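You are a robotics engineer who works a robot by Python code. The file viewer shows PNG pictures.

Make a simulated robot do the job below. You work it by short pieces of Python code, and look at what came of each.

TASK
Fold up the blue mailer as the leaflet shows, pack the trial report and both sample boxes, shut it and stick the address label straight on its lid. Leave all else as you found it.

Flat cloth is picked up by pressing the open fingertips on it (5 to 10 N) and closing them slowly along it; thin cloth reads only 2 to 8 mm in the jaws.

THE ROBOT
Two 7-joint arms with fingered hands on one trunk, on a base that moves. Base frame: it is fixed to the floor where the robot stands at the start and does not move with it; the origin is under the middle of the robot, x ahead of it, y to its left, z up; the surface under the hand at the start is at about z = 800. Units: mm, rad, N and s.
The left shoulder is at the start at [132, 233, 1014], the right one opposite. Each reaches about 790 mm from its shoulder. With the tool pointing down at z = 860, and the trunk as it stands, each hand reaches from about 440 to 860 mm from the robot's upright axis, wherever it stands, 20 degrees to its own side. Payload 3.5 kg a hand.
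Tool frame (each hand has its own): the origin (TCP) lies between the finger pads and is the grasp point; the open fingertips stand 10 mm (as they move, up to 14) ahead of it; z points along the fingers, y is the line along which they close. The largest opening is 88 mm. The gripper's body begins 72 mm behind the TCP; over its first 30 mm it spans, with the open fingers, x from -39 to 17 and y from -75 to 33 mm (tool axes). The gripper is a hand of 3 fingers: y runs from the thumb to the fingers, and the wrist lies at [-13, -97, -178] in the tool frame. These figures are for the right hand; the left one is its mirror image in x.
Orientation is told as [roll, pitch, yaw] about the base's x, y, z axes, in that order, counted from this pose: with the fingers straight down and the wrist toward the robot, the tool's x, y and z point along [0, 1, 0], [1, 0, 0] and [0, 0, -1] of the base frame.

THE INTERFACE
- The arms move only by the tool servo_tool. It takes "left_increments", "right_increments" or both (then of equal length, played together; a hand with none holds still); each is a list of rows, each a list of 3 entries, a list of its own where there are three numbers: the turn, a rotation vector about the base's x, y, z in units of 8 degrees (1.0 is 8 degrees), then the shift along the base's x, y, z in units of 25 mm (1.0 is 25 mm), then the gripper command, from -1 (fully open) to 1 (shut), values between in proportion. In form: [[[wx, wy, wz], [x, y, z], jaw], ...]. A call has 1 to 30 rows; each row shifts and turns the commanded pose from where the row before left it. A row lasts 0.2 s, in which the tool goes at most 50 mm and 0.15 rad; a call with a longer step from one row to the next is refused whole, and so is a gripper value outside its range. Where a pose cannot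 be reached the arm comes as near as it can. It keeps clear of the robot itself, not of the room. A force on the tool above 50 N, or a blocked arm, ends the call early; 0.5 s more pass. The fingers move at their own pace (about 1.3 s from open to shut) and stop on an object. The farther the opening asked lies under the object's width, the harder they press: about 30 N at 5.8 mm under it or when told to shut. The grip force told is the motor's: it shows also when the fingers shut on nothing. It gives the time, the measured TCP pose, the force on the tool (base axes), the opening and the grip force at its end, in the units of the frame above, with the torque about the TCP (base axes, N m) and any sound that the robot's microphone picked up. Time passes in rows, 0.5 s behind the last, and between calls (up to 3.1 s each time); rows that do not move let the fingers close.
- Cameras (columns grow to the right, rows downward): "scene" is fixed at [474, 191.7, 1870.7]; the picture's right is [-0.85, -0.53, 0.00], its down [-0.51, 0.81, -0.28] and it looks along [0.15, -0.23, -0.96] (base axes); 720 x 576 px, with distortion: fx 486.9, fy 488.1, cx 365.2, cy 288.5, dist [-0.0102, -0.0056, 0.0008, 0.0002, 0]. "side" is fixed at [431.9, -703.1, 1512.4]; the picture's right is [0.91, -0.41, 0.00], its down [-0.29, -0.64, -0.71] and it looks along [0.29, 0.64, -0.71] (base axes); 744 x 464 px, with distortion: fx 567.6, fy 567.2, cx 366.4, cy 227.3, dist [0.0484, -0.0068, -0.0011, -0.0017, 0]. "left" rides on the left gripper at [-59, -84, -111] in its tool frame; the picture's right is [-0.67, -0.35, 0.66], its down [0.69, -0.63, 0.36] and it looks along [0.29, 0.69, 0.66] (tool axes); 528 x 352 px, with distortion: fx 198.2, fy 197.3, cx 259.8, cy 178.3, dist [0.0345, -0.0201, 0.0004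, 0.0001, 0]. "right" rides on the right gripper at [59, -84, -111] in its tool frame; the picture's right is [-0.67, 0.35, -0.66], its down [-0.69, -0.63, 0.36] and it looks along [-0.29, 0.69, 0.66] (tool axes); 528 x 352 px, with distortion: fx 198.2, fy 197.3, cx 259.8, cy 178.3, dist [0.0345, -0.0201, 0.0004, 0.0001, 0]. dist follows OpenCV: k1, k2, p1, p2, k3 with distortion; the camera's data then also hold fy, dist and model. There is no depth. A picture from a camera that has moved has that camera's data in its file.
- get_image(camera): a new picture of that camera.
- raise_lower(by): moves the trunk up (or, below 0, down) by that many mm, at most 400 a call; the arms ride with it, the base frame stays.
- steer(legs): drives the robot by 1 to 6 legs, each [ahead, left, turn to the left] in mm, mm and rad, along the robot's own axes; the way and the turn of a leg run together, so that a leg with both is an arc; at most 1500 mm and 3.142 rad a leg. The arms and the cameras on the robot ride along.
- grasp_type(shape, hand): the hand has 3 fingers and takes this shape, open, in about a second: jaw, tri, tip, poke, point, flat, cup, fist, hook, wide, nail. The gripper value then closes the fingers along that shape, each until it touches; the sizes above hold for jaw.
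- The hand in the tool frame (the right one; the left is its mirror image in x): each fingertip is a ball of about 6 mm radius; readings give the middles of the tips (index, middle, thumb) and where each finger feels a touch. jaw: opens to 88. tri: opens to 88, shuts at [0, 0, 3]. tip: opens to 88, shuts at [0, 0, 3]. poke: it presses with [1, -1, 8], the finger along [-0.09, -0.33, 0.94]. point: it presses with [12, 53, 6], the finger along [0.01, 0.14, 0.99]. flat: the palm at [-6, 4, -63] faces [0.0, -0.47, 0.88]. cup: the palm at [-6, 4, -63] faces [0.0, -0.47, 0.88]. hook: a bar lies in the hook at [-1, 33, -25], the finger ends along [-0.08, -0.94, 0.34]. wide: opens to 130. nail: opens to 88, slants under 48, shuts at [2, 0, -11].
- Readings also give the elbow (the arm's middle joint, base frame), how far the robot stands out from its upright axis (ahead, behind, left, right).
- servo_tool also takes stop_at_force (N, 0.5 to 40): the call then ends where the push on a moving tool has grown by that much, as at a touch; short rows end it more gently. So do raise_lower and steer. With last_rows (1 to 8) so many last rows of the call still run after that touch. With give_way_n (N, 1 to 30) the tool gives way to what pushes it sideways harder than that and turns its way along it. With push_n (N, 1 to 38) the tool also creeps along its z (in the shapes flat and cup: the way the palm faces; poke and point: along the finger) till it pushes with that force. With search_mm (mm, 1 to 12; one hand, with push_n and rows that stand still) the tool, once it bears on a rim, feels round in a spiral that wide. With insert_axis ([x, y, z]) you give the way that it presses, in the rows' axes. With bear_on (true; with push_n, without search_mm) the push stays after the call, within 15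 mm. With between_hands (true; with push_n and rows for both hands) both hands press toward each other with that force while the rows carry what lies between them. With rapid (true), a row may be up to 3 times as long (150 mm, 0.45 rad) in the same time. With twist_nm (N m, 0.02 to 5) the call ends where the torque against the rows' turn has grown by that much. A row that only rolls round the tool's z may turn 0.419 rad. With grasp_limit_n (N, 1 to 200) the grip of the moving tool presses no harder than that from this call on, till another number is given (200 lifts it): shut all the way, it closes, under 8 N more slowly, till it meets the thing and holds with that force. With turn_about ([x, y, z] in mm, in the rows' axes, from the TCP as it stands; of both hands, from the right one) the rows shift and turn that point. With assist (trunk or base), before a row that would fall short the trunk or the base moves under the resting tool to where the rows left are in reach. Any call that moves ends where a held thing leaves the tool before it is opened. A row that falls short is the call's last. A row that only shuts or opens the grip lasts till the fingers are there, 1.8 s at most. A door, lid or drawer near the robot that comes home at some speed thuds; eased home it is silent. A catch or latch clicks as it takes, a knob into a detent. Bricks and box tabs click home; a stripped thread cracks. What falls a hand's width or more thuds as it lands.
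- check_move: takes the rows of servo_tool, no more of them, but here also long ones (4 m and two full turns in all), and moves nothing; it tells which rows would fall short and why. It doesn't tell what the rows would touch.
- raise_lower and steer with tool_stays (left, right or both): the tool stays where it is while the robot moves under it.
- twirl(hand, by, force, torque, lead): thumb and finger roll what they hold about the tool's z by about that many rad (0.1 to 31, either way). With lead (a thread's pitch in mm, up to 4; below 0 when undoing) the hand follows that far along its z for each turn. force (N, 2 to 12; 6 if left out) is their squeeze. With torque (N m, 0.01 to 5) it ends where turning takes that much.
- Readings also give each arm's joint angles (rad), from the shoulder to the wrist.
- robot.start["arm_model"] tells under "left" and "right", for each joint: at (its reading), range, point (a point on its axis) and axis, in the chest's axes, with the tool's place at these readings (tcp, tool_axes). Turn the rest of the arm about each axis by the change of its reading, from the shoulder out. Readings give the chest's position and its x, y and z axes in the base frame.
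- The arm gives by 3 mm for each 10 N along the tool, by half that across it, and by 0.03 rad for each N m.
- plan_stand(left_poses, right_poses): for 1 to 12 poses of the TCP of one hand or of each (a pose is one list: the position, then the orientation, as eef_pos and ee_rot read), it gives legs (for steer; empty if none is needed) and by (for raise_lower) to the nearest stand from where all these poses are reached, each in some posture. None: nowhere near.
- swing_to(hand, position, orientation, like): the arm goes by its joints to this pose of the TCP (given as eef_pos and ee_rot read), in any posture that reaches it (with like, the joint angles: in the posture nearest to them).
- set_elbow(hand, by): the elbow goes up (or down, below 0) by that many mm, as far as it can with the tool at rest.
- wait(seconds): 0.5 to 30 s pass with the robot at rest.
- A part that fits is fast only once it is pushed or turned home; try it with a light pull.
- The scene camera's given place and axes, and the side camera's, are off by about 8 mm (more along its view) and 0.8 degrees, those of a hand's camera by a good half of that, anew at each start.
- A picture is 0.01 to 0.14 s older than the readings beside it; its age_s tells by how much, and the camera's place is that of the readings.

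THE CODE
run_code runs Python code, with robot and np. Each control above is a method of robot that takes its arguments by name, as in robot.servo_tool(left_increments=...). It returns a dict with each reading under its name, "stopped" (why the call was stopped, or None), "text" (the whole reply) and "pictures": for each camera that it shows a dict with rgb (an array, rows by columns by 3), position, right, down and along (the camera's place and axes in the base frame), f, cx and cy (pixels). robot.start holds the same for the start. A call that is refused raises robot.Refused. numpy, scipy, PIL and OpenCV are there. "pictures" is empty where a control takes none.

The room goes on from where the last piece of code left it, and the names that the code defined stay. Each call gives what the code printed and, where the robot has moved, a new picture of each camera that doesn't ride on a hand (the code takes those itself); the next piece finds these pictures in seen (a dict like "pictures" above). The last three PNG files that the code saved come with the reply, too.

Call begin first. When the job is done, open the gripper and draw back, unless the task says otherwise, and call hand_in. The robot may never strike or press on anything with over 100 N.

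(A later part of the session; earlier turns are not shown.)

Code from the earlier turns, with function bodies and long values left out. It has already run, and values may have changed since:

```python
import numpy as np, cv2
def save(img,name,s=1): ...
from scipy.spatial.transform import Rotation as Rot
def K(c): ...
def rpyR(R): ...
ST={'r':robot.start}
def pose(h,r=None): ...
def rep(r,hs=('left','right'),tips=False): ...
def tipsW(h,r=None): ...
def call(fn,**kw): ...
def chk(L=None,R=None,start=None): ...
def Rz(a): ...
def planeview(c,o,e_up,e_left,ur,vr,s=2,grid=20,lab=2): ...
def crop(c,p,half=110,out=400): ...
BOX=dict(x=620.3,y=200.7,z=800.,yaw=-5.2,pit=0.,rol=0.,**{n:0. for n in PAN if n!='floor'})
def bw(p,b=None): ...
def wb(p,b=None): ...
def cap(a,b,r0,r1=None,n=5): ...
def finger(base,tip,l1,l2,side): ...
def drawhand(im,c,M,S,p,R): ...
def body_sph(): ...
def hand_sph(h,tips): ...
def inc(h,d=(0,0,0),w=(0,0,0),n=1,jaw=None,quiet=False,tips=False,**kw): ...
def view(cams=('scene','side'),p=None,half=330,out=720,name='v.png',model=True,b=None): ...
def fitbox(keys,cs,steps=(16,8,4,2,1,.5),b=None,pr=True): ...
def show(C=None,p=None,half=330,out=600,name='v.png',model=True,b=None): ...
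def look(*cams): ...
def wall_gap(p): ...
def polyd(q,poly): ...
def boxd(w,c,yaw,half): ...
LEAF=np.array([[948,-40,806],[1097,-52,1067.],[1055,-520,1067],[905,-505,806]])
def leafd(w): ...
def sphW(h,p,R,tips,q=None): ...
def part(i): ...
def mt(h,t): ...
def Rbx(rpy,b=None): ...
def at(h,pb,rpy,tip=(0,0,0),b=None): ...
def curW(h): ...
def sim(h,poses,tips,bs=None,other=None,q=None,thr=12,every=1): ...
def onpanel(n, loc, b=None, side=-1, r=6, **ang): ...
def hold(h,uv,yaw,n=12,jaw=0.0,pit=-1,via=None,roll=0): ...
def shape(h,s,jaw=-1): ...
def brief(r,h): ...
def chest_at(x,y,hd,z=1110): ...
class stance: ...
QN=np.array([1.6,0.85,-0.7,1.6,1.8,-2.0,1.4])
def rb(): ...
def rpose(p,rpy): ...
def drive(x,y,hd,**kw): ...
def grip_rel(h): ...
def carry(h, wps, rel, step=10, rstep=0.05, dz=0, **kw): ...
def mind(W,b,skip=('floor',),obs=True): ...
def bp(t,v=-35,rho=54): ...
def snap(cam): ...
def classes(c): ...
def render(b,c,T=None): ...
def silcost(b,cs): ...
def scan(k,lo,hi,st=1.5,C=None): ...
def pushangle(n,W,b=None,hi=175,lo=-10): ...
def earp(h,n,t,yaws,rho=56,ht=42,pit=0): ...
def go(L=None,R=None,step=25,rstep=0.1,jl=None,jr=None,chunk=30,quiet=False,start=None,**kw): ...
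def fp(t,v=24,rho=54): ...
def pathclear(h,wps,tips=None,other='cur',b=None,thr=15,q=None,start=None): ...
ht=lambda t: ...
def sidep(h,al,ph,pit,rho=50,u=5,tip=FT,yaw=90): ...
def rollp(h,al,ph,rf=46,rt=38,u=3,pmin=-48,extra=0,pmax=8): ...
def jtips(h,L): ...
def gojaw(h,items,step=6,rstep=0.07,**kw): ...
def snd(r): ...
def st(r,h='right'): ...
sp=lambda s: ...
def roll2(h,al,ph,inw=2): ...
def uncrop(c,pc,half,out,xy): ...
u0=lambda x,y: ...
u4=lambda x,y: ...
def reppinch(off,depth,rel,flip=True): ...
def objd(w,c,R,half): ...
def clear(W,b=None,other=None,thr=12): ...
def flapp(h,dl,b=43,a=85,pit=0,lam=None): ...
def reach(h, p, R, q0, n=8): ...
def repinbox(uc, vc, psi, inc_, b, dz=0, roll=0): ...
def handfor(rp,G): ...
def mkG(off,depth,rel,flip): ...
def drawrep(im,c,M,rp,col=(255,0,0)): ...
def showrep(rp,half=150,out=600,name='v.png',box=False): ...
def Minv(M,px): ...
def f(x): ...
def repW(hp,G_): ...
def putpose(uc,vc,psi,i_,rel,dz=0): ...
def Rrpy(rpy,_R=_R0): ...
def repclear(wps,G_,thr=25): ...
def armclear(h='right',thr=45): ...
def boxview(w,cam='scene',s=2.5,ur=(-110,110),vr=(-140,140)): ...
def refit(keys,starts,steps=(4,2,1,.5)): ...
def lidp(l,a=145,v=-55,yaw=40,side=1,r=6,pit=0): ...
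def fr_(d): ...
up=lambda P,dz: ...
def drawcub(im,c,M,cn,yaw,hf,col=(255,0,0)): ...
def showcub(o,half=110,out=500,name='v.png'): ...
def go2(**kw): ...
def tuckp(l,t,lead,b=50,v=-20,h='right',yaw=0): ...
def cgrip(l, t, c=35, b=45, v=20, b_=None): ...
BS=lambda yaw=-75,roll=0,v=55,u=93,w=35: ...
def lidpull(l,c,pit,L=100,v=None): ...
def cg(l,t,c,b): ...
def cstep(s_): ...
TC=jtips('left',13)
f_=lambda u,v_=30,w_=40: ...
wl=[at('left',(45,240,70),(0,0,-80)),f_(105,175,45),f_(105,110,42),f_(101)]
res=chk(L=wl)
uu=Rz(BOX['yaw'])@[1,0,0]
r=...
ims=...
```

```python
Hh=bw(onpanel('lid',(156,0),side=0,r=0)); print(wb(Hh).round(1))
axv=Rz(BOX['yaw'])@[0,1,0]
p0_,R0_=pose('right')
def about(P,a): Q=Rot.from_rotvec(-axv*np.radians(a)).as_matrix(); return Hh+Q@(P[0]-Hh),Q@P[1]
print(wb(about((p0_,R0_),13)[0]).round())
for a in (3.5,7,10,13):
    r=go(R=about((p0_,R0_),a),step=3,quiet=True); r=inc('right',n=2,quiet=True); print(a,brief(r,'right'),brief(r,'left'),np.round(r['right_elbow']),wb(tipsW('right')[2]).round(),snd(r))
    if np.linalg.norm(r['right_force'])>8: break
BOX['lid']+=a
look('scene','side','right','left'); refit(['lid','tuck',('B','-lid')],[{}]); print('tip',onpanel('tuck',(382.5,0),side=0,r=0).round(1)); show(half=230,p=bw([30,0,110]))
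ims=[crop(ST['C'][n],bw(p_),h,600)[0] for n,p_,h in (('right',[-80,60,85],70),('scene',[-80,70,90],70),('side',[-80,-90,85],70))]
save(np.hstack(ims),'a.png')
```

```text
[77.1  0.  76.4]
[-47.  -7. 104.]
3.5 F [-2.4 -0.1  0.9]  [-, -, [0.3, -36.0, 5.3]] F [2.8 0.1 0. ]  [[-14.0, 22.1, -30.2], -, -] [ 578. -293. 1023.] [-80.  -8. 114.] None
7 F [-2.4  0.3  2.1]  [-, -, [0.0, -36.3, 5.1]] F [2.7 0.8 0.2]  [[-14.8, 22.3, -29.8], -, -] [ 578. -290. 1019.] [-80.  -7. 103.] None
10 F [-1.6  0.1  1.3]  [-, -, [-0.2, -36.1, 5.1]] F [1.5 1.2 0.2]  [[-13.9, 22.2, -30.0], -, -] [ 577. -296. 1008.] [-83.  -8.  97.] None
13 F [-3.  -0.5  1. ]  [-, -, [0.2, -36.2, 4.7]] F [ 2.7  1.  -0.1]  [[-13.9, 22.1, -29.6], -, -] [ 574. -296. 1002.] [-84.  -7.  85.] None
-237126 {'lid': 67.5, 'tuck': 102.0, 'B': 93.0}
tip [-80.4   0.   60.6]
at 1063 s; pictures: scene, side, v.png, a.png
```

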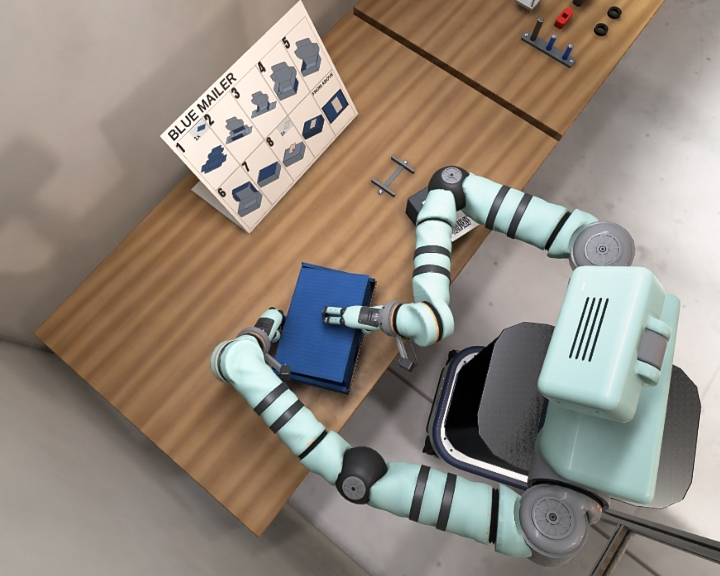

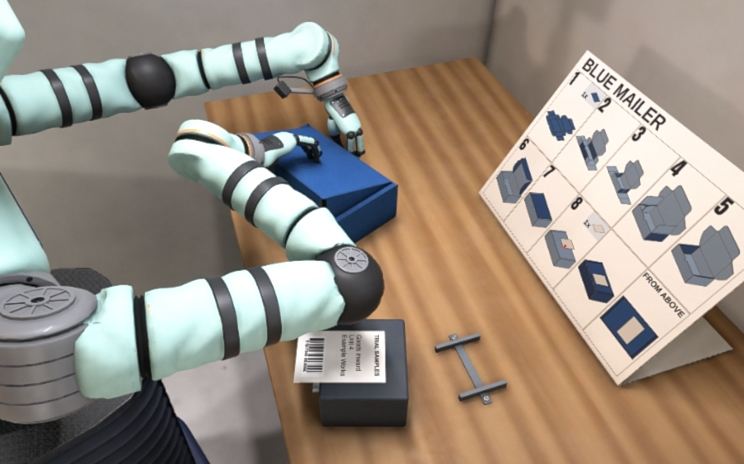

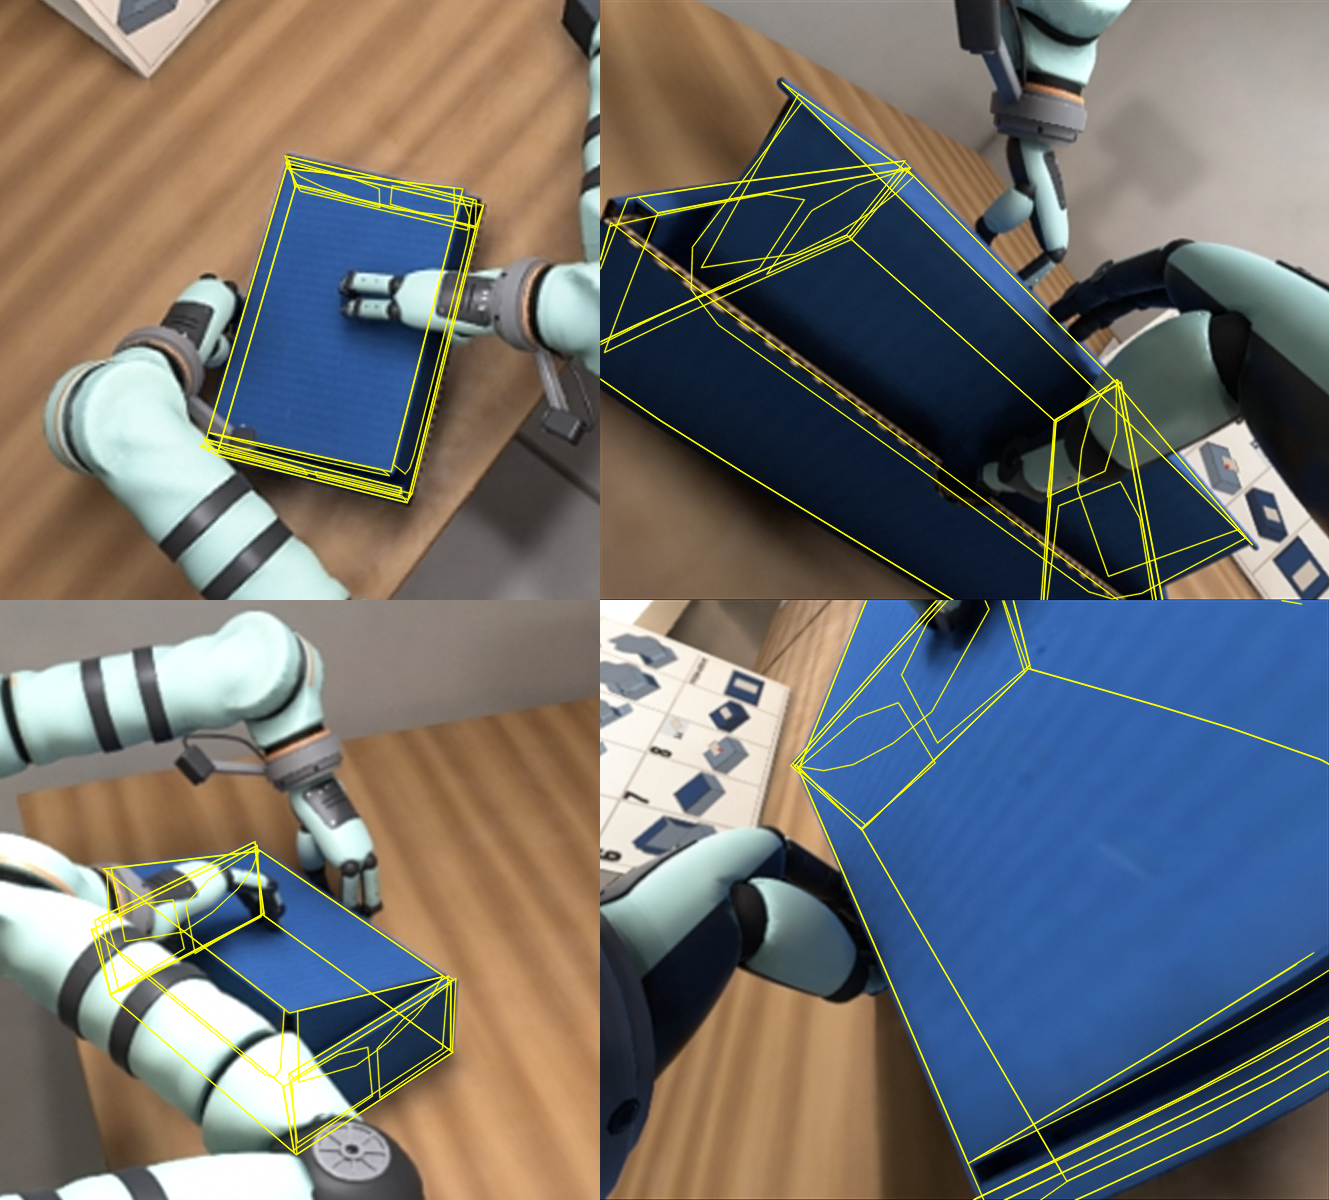

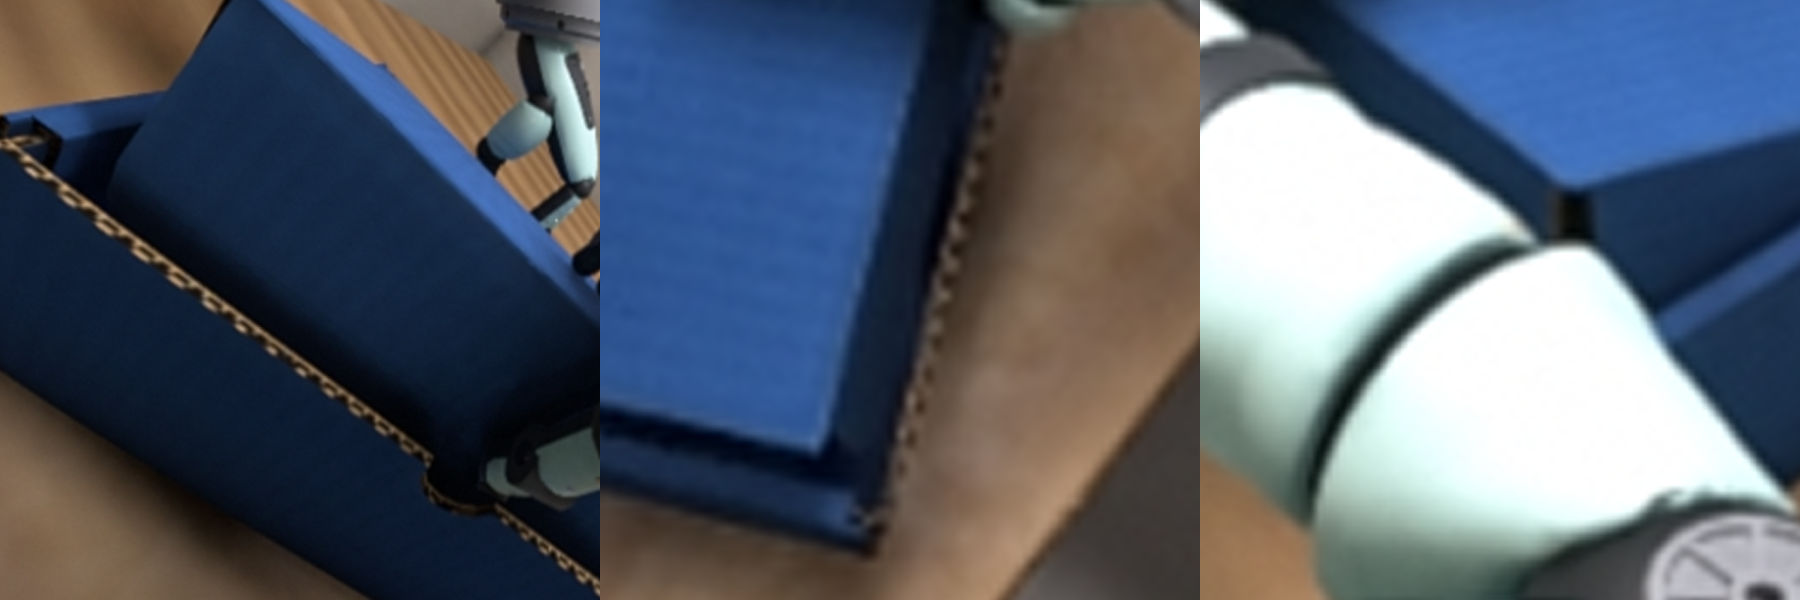

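```python
p,R=pose('right'); ft=tipsW('right')[:2].mean(0); tl=R.T@(ft-p); print(wb(ft).round(1),tl.round(1),np.degrees(rpyR(Rz(-BOX['yaw'])@R)).round(1))
def fpose(u,w,pit,v=None): return at('right',(u,wb(ft)[1] if v is None else v,w),(0,pit,0),tl)
u0_,w0_=wb(ft)[[0,2]]
for du,dw,pit in ((0,-3,-17),(0,-5,-8),(-2,-7,4),(-4,-9,12)):
    r=go(R=fpose(u0_+du,w0_+dw,pit),step=4,rstep=0.05,quiet=True); print(pit,brief(r,'right'),brief(r,'left'),np.round(r['right_elbow']),wb(tipsW('right')[2]).round(),snd(r))
for u,w in ((-20,100),(-26,93),(-30,88)):
    r=go(R=fpose(u,w,12),step=2.5,quiet=True); r=inc('right',n=2,quiet=True); print(u,w,brief(r,'right'),brief(r,'left'),np.round(r['right_elbow']),snd(r))
    if np.linalg.norm(r['right_force'])>12: break
BOX.update(lid=86,B=91,tuck=90)
look('scene','side','right','left'); refit(['lid',('B','-lid')],[{}]); show(half=230,p=bw([30,0,110]))
```

```text
[ -9.5  -9.4 114.2] [-2.8 39.5  4.4] [ -0.1 -22.2   0. ]
-17 F [-2.5  0.1  3. ]  [[4.5, 37.0, 6.7], [-9.7, 39.5, 8.6], [1.6, -34.9, 5.1]] F [ 1.4 -0.9  0.7]  [[-13.7, 20.5, -30.3], -, -] [ 573. -295. 1005.] [-87.  -6.  88.] None
-8 F [ 0.6 -0.4  1.3]  [[5.3, 36.8, 7.5], [-9.0, 39.7, 10.0], -] F [ 2.  -0.1 -0.1]  [[-14.1, 22.0, -30.4], -, -] [ 576. -290. 1021.] [-87.  -6. 100.] None
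4 F [2.2 0.2 2.2]  [-, [-8.4, 40.1, 9.9], -] F [ 0.9 -0.8  0.1]  [[-14.1, 20.0, -30.2], -, -] [ 581. -284. 1033.] [-90.  -8. 115.] None
12 F [1.6 0.2 2.1]  [-, [-7.8, 38.3, 10.2], -] F [1.7 0.4 1. ]  [[-14.3, 21.2, -29.9], -, -] [ 577. -275. 1049.] [-93.  -5. 125.] None
-20 100 F [0.6 0.9 3.1]  [-, [-7.0, 41.8, 9.9], -] F [-0.2 -0.  -0.2]  [ 578. -278. 1043.] None
-26 93 F [ 0.3 -1.2  1.4]  [-, [-7.3, 39.9, 9.9], -] F [-0.1 -0.4  0.6]  [ 581. -279. 1042.] None
-30 88 F [ 0.2 -0.3  0.9]  [-, [-6.0, 41.1, 9.6], -] F [ 0.5  0.8 -0.2]  [ 580. -282. 1039.] None
-197028 {'lid': 84.0, 'B': 93.5}
at 1073 s; pictures: scene, side, v.png
```

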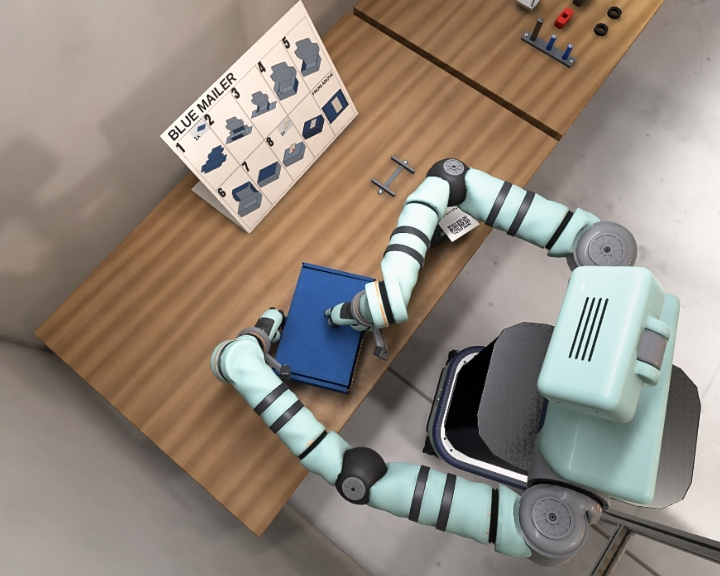

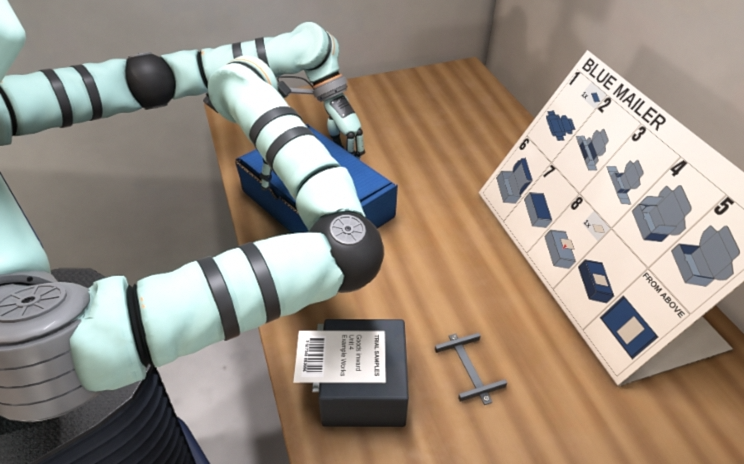

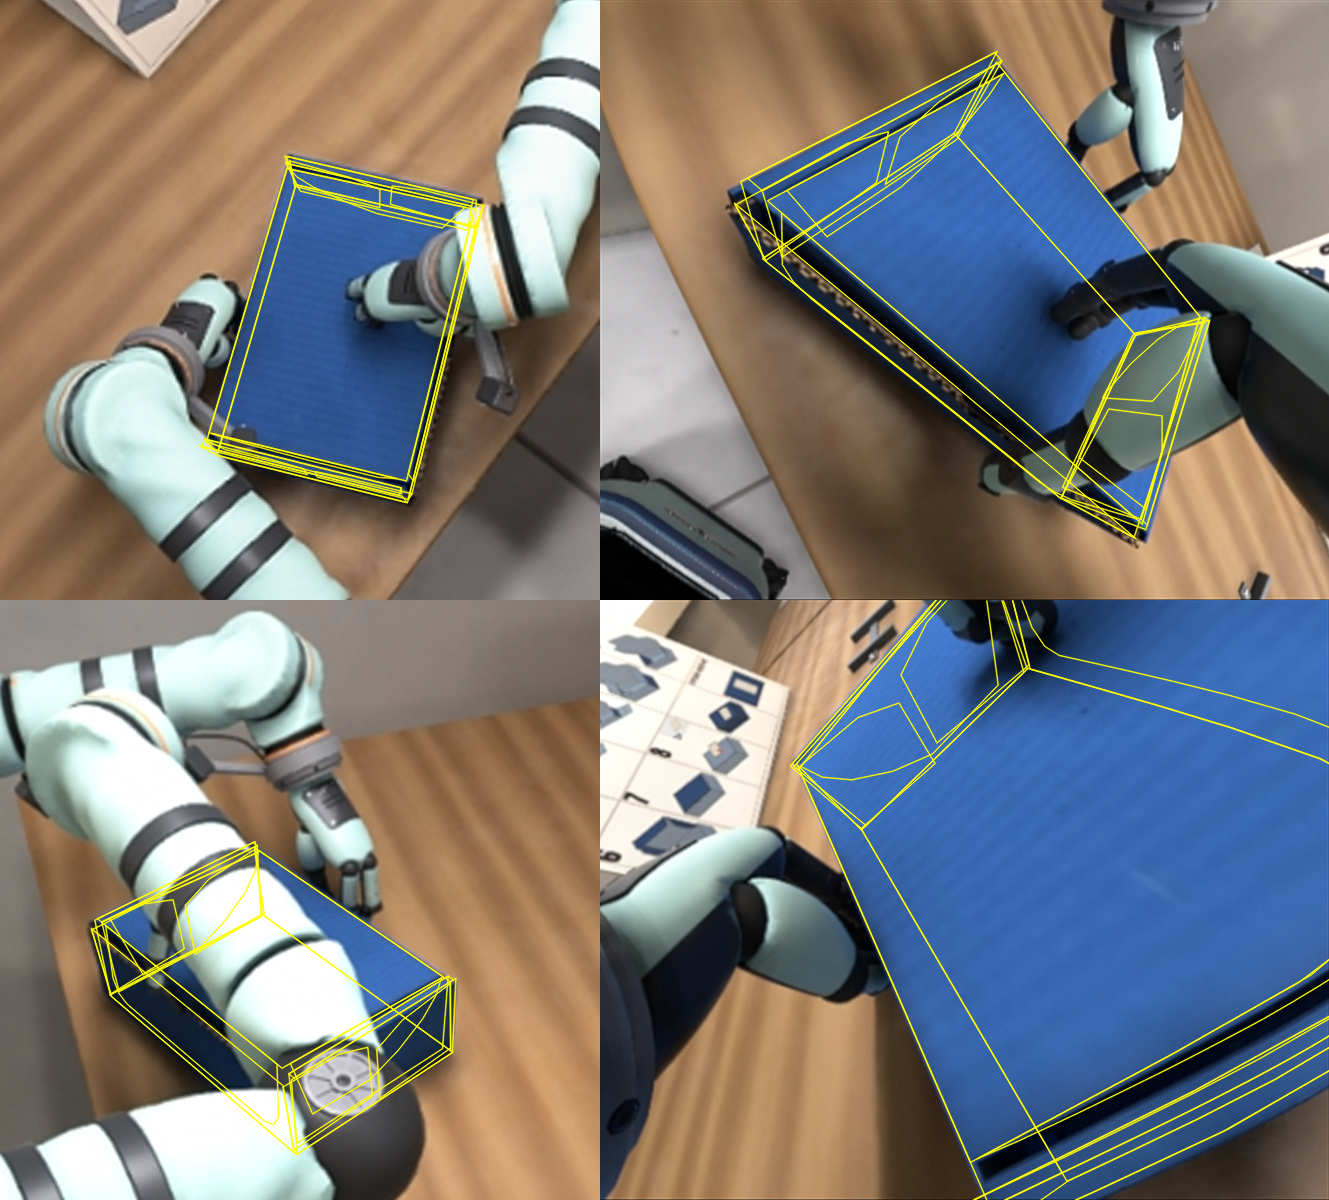

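```python
for k in range(7):
    r=inc('right',(0,0,-1.6),n=2,quiet=True); r=inc('right',n=2,quiet=True); print(wb(tipsW('right')[1]).round(1),brief(r,'right'),snd(r))
    if r['right_force'][2]>6: break
r=inc('right',n=5,quiet=True); print(brief(r,'right'))
for k in range(4):
    r=inc('right',(0,0,3),n=2,quiet=True); print(wb(tipsW('right')[1]).round(1),brief(r,'right'),snd(r))
r=inc('right',(0,0,35),n=4)
r=go(L=f_(102),step=4,quiet=True)
look('scene','side','right','left'); refit(['x','y','yaw','lid',('B','-lid'),'F'],[{},{'lid':3}]); show(half=230,p=bw([30,0,110]),model=False)
```

```text
[-31.3 -15.   89.2] F [ 0.1 -0.6  1.7]  [-, [-7.0, 39.2, 10.1], -] None
[-29.9 -15.7  87.3] F [-0.7  0.7  1.4]  [-, [-6.9, 40.3, 9.9], -] None
[-27.9 -16.   84.4] F [-0.7  0.  -0.3]  [-, [-6.4, 40.9, 8.9], -] None
[-28.6 -14.6  84.7] F [ 0.1  0.7 -0.3]  None
[-28.5 -14.2  81.9] F [-0.1  0.   1. ]  [-, [-6.9, 39.2, 10.2], -] None
[-32.2 -15.6  82.4] F [0.7 0.3 3.9]  [-, [-7.2, 39.8, 10.0], -] None
[-32.2 -15.3  82.5] F [0.5 1.2 6.4]  [-, [-6.6, 40.5, 10.3], -] None
F [0.9 1.1 6.7]  [-, [-6.9, 40.0, 10.0], -]
[-29.7 -14.3  81.3] F [-0.6  1.1  3.4]  [-, [-6.6, 40.2, 10.9], -] None
[-28.9 -16.7  85.5] F [ 0.5 -0.9 -0.3]  None
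[-28.5 -14.   85.3] F [-0.5 -0.  -0.3]  None
[-30.1 -14.2  89.8] F [ 0.   0.7 -0.1]  None
R [602.7  29.5 935.9] [-0.1 12.3 19.1] F [-0.2 -0.1  0.4] w 68.8 g 0.0 elb [ 577. -282. 1067.] 
-190740 {'x': 664.8, 'y': 58.0, 'yaw': 19.5, 'lid': 83.5, 'B': 93.5, 'F': 84.5}
-190878 {'x': 664.3, 'y': 57.5, 'yaw': 19.5, 'lid': 93.5, 'B': 92.5, 'F': 85.0}
at 1089 s; pictures: scene, side, v.png
```

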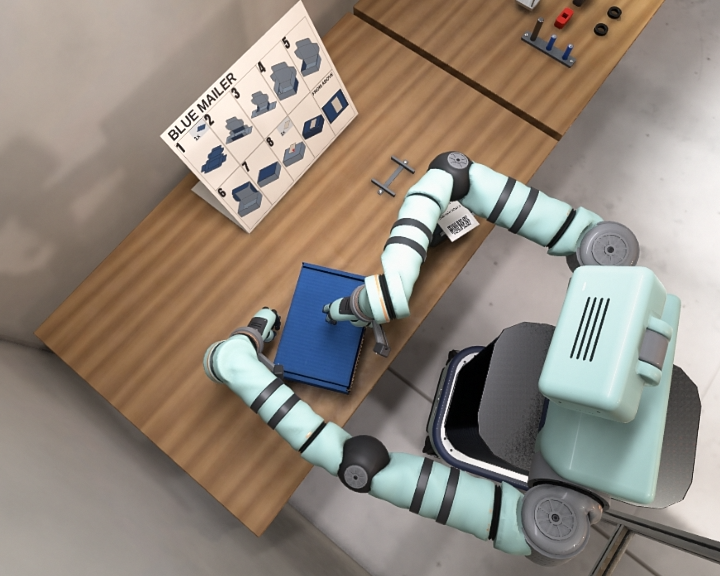

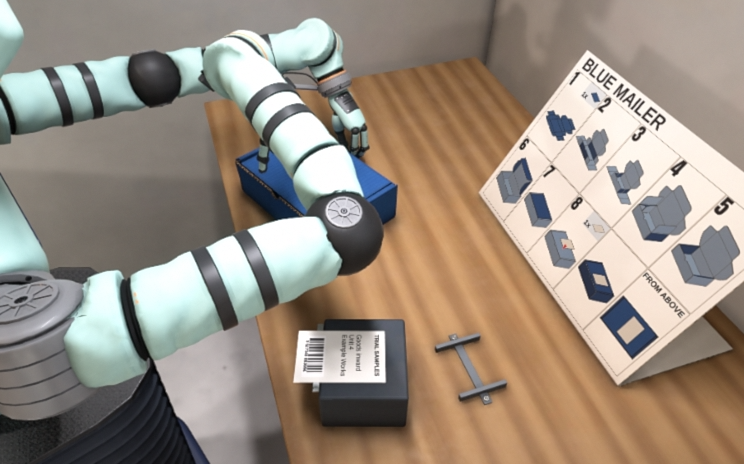

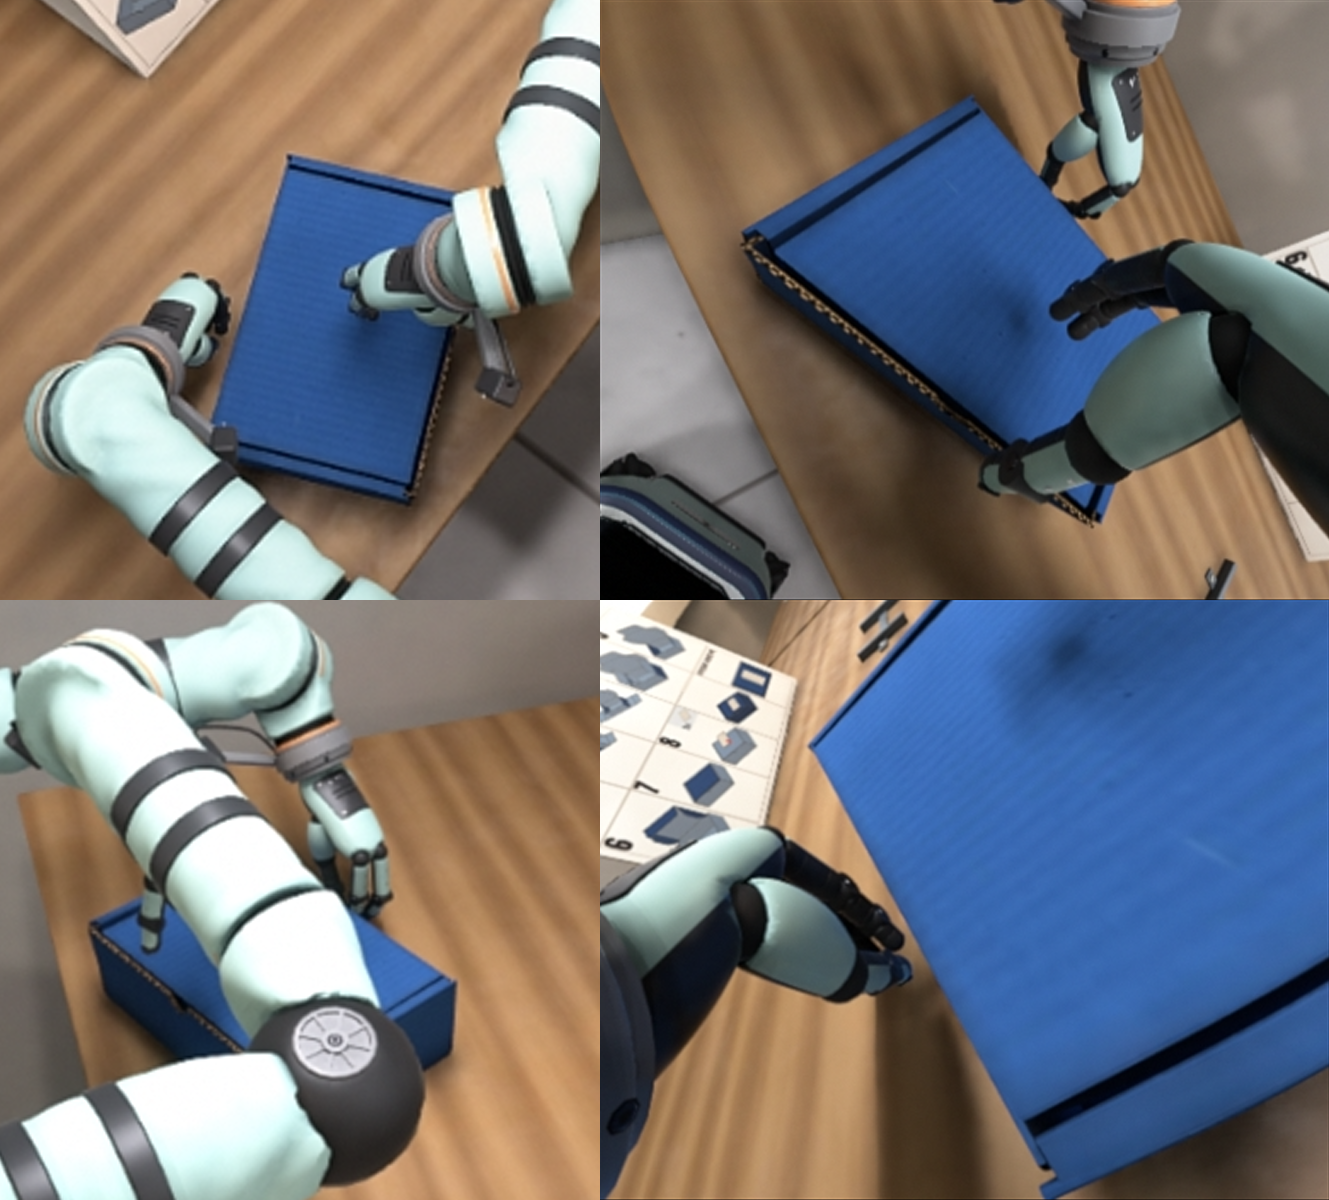

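```python
BOX.update(x=664.5,y=57.7,yaw=19.5,B=91,lid=90,tuck=86,F=85)
r=go(L=[f_(104,110,60),f_(90,170,130),(np.array([600,270,1000.]),(0,0,-20))],chunk=4,step=20)
r=go(R=(pose('right')[0]+[-10,0,70],(0,0,19)),step=20)
r=call('raise_lower',by=60,tool_stays='both'); rep(r); print(r['chest position'])
r=go(R=[(np.array([620,-150,1030.]),(0,0,10)),(np.array([700,-330,1010.]),(0,-20,-10))],step=22)
look('scene','side','right','left'); refit(['x','y','yaw','B','F'],[{}])
# leaflet view
e1=(LEAF[3]-LEAF[0]); l1=np.linalg.norm(e1); e1/=l1; e2=LEAF[1]-LEAF[0]; e2=e2-e1*(e1@e2); l2=np.linalg.norm(e2); e2/=l2
ims=[planeview(ST['C'][n],LEAF[0],e2,-e1,(0,140),(-470,-270),s=4,grid=0) for n in ('side','right')]
save(np.hstack(ims),'a.png'); show(half=230,p=bw([0,0,60]))
```

```text
L [599.6 270.1 999.9] [  0.    0.1 -20.2] F [ 0.  -0.3 -0.3] w 1.7 g 0.0 elb [ 270.  434. 1083.] gap 121
R [ 593.6   32.  1006.8] [ 0.2  0.  19.2] F [-0.4 -0.7  0.7] w 68.8 g 0.2 elb [ 574. -281. 1115.] 
L [600.  270.2 999.5] [  0.    0.3 -19.8] F [ 0.4  0.1 -0.1] w 1.7 g 0.0 elb [ 254.  425. 1118.] gap 131
R [ 594.2   31.3 1005.8] [ 0.2  0.1 19.2] F [ 0.3  0.  -0.4] w 68.8 g 0.0 elb [ 554. -290. 1125.] 
[133.7, -93.0, 1113.9]
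R [ 700.4 -330.5 1011.9] [ -0.1 -20.1 -10.1] F [ 0.3  0.3 -0.6] w 68.9 g 0.1 elb [ 400. -566. 1159.] 
-158182 {'x': 665.0, 'y': 55.7, 'yaw': 19.4, 'B': 93.5, 'F': 85.0}
at 1103 s; pictures: scene, side, a.png, v.png
```

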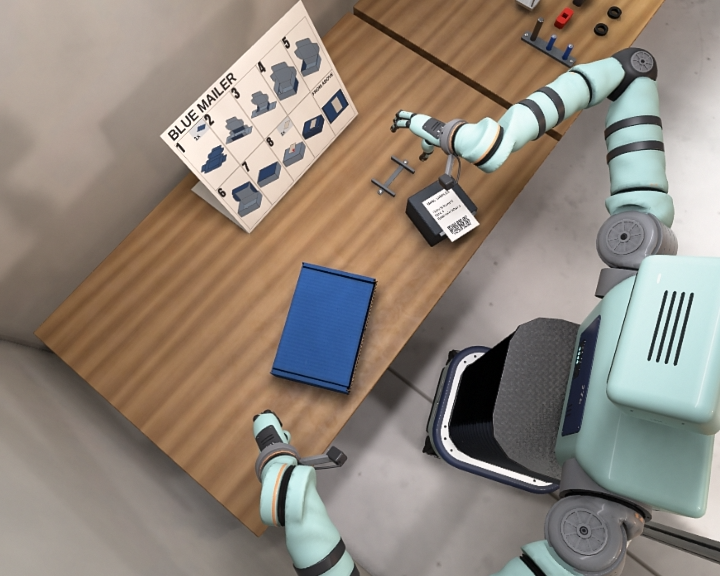

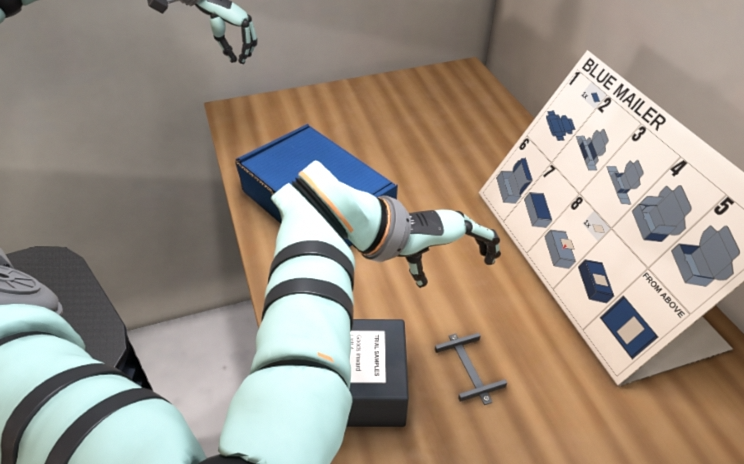

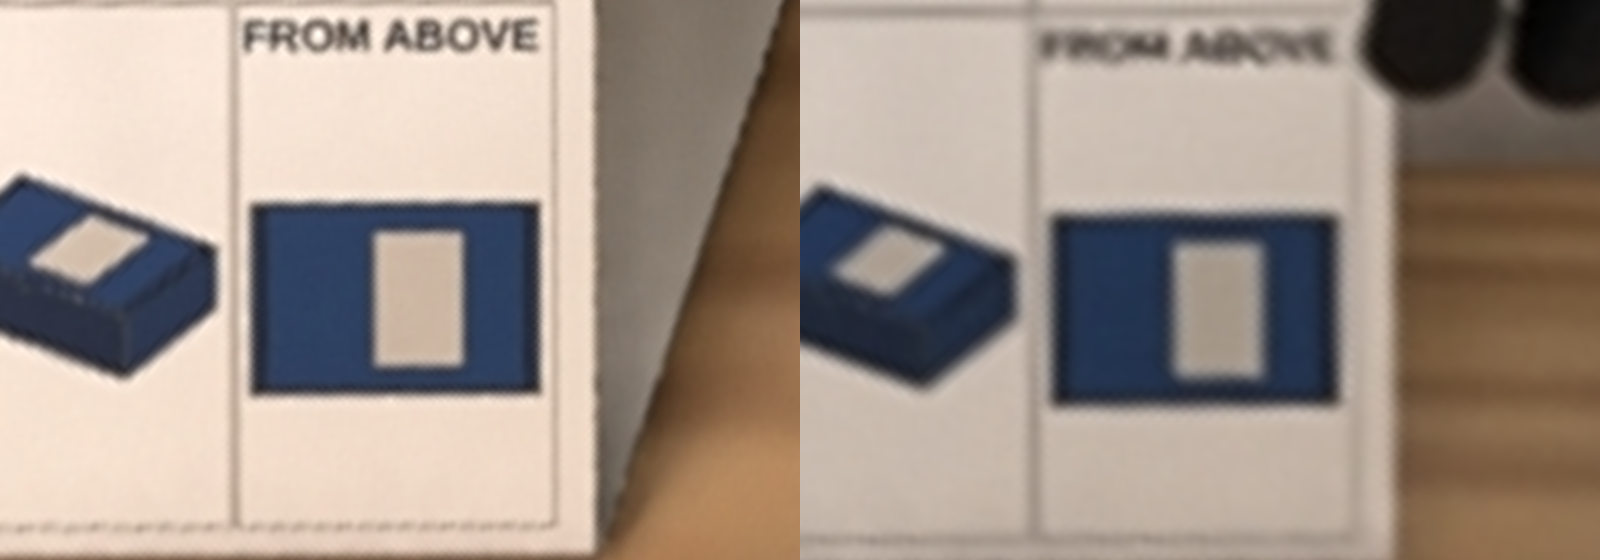

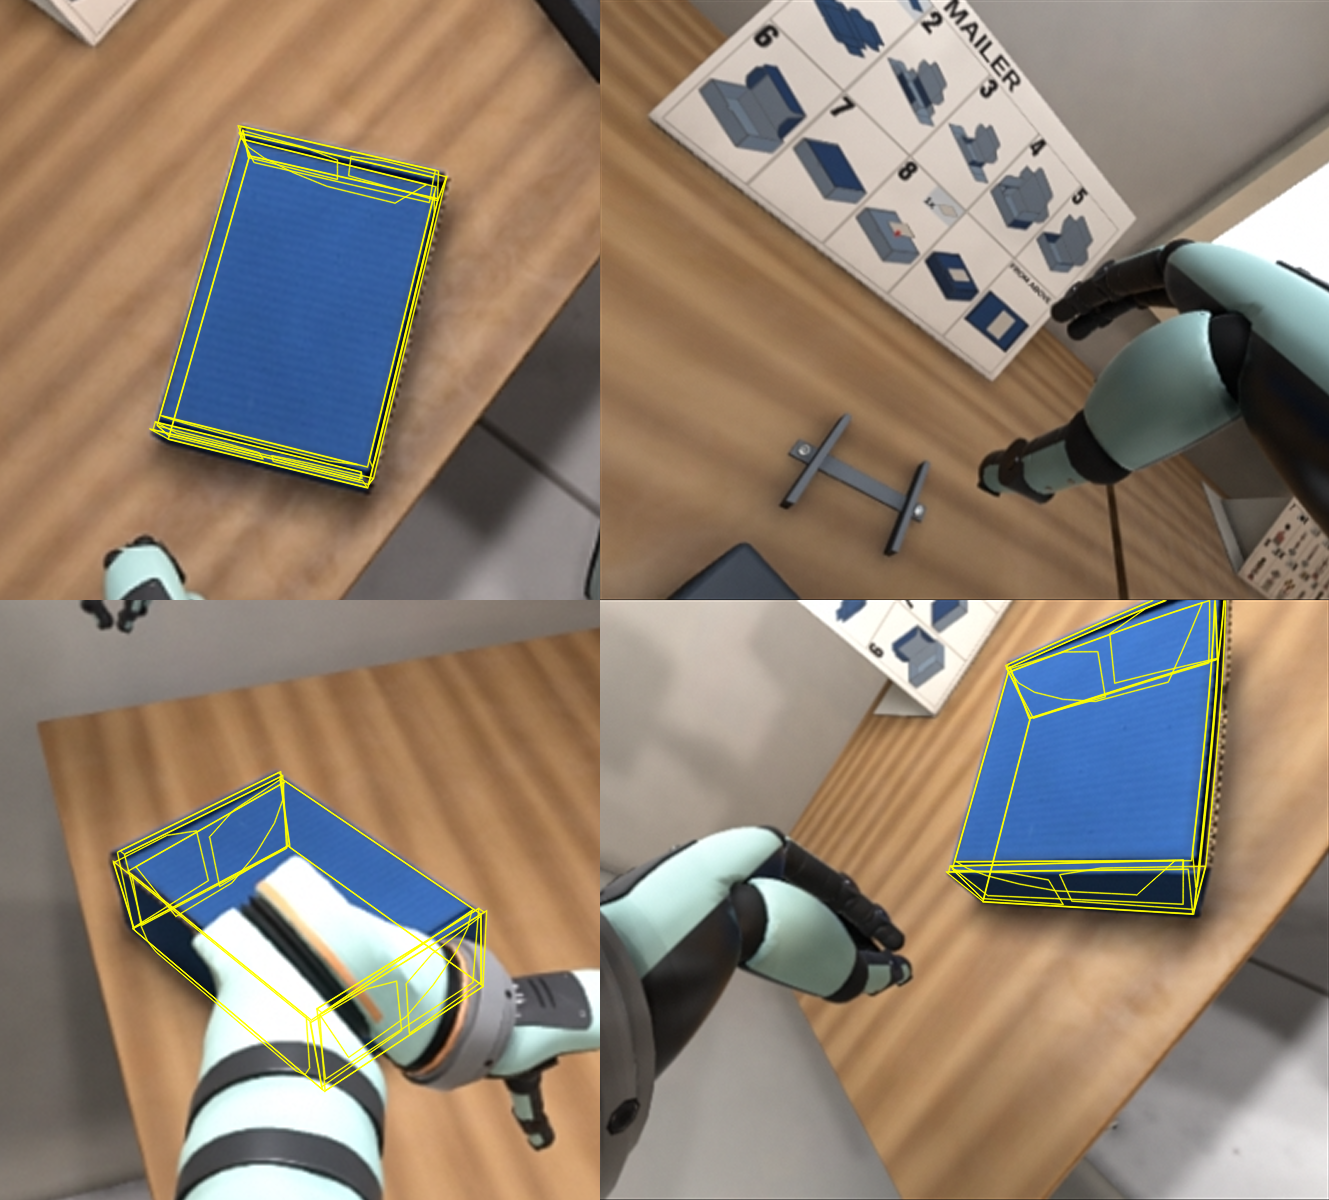

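```python
LY=-23.5; lab_c=np.array([564.75,-306.75,876.]); ld_=Rz(LY)@[1,0,0]
def labp(depth,pit,dz=0,off=0): 
    R=Rrpy(np.radians([0,pit,LY])); return lab_c-ld_*(59-depth)+Rz(LY)@[0,off,0]+[0,0,dz]-R[:,2]*2.8,R
for S_ in [(-40,-90,0,1110),(-80,-90,-5,1110),(-80,-90,-15,1110),(-130,-80,-15,1110),(-80,-90,-10,1020),(-130,-80,-20,1020)]:
    with stance(*S_):
        out=[]
        for P in (labp(14,-70),labp(-45,-70),labp(14,-80)):
            q,e,pts,m=reach('right',*P,QN.copy(),16); out.append('%s j%d:%.2f elb%s %s'%('FAIL' if e>3e-3 else 'ok',m.argmin()+1,m.min(),pts[3].round(),clear(sphW('right',*P,jtips('right',30),q),None,None,10)))
        print(S_); [print('   ',o_) for o_ in out]
```

```text
(-40, -90, 0, 1110)
    ok j7:0.57 elb[ 228. -479.  914.] {'disp': 'thumb3', 'label': 'thumb3'}
    ok j6:0.47 elb[ 222. -472.  904.] {}
    ok j7:0.50 elb[ 221. -469.  900.] {'disp': 'thumb0', 'label': 'idx5'}
(-80, -90, -5, 1110)
    ok j7:0.63 elb[ 188. -458.  915.] {'disp': 'thumb3', 'label': 'thumb3'}
    ok j7:0.57 elb[ 181. -459.  910.] {}
    ok j7:0.53 elb[ 182. -445.  902.] {'disp': 'thumb0', 'label': 'idx5'}
(-80, -90, -15, 1110)
    ok j7:0.65 elb[ 161. -439.  918.] {'disp': 'thumb3', 'label': 'thumb3'}
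    ok j7:0.62 elb[ 152. -446.  911.] {}
    ok j7:0.52 elb[ 156. -423.  905.] {'disp': 'thumb0', 'label': 'idx5'}
(-130, -80, -15, 1110)
    ok j7:0.63 elb[ 129. -405.  928.] {'disp': 'thumb3', 'label': 'thumb3'}
    ok j7:0.64 elb[ 115. -421.  919.] {}
    ok j7:0.46 elb[ 126. -383.  918.] {'disp': 'thumb0', 'label': 'idx5'}
(-80, -90, -10, 1020)
    ok j4:0.61 elb[ 224. -486.  859.] {'disp': 'thumb3', 'label': 'thumb3'}
    ok j4:0.45 elb[ 224. -478.  852.] {}
    ok j4:0.70 elb[ 218. -481.  846.] {'disp': 'thumb0', 'label': 'idx5'}
(-130, -80, -20, 1020)
    ok j2:0.77 elb[ 157. -446.  870.] {'disp': 'thumb3', 'label': 'thumb3'}
    ok j7:0.79 elb[ 151. -453.  864.] {}
    ok j7:0.72 elb[ 153. -436.  856.] {'disp': 'thumb0', 'label': 'idx5'}
at 1103 s; pictures: none, as the robot has not moved
```

```python
r=go(R=(np.array([650,-250,1040.]),(0,-20,5)),step=22)
r=drive(-90,-90,-10)
wps=[labp(-70,-45,110),labp(-55,-62,35)]
pathclear('right',wps,tips=jtips('right',40),thr=30); res=chk(R=wps)
if 'every row' in res['text']:
    r=go(R=wps,jr=0.35,step=20); print(r['right_joint angles'])
look('scene','side','right')
ims=[crop(ST['C'][n],np.array([535,-292,870.]),h,620)[0] for n,h in (('scene',90),('side',90),('right',75))]
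save(np.hstack(ims),'a.png'); save(ST['C']['right']['rgb'],'v.png',2.5)
```

```text
R [ 649.4 -250.4 1038.8] [  0.2 -19.7   5. ] F [ 0.   0.  -0.2] w 68.9 g 0.1 elb [ 416. -553. 1159.] 
[-64.0, -89.7, 0.259] [616.0, 244.0, 540.0, 583.0]
L [425.7 281.2 999.7] [  0.1   0.3 -19.6] F [0.5 0.4 0.1] w 1.7 g 0.1 elb [  82.  437. 1118.] gap 128
R [ 477.9 -238.6 1039.8] [  0.  -20.2   5.1] F [ 0.3 -0.4  0.1] w 68.9 g 0.0 elb [ 250. -542. 1159.] 
STOPPED: stopped in leg 1: the robot was blocked (the scanner: something stands in the base's way); the commanded pose is now the measured one
right path: {} joint (0.0, 2) IKFAIL 
right hand would fall short: row 1, 2 (row 1: joint 4 at its end (1 is at the shoulder); short by 48.0 mm and 0.506 rad; another posture of the arm reaches the last pose; with assist the robot looks for a place from which the rows are in reach)
right fingertips at the last pose, as now bent (base frame): [[480.0, -263.0, 946.0], [475.0, -276.0, 945.0], [443.0, -254.0, 874.0]]
at 1111 s; pictures: scene, side, a.png, v.png
```

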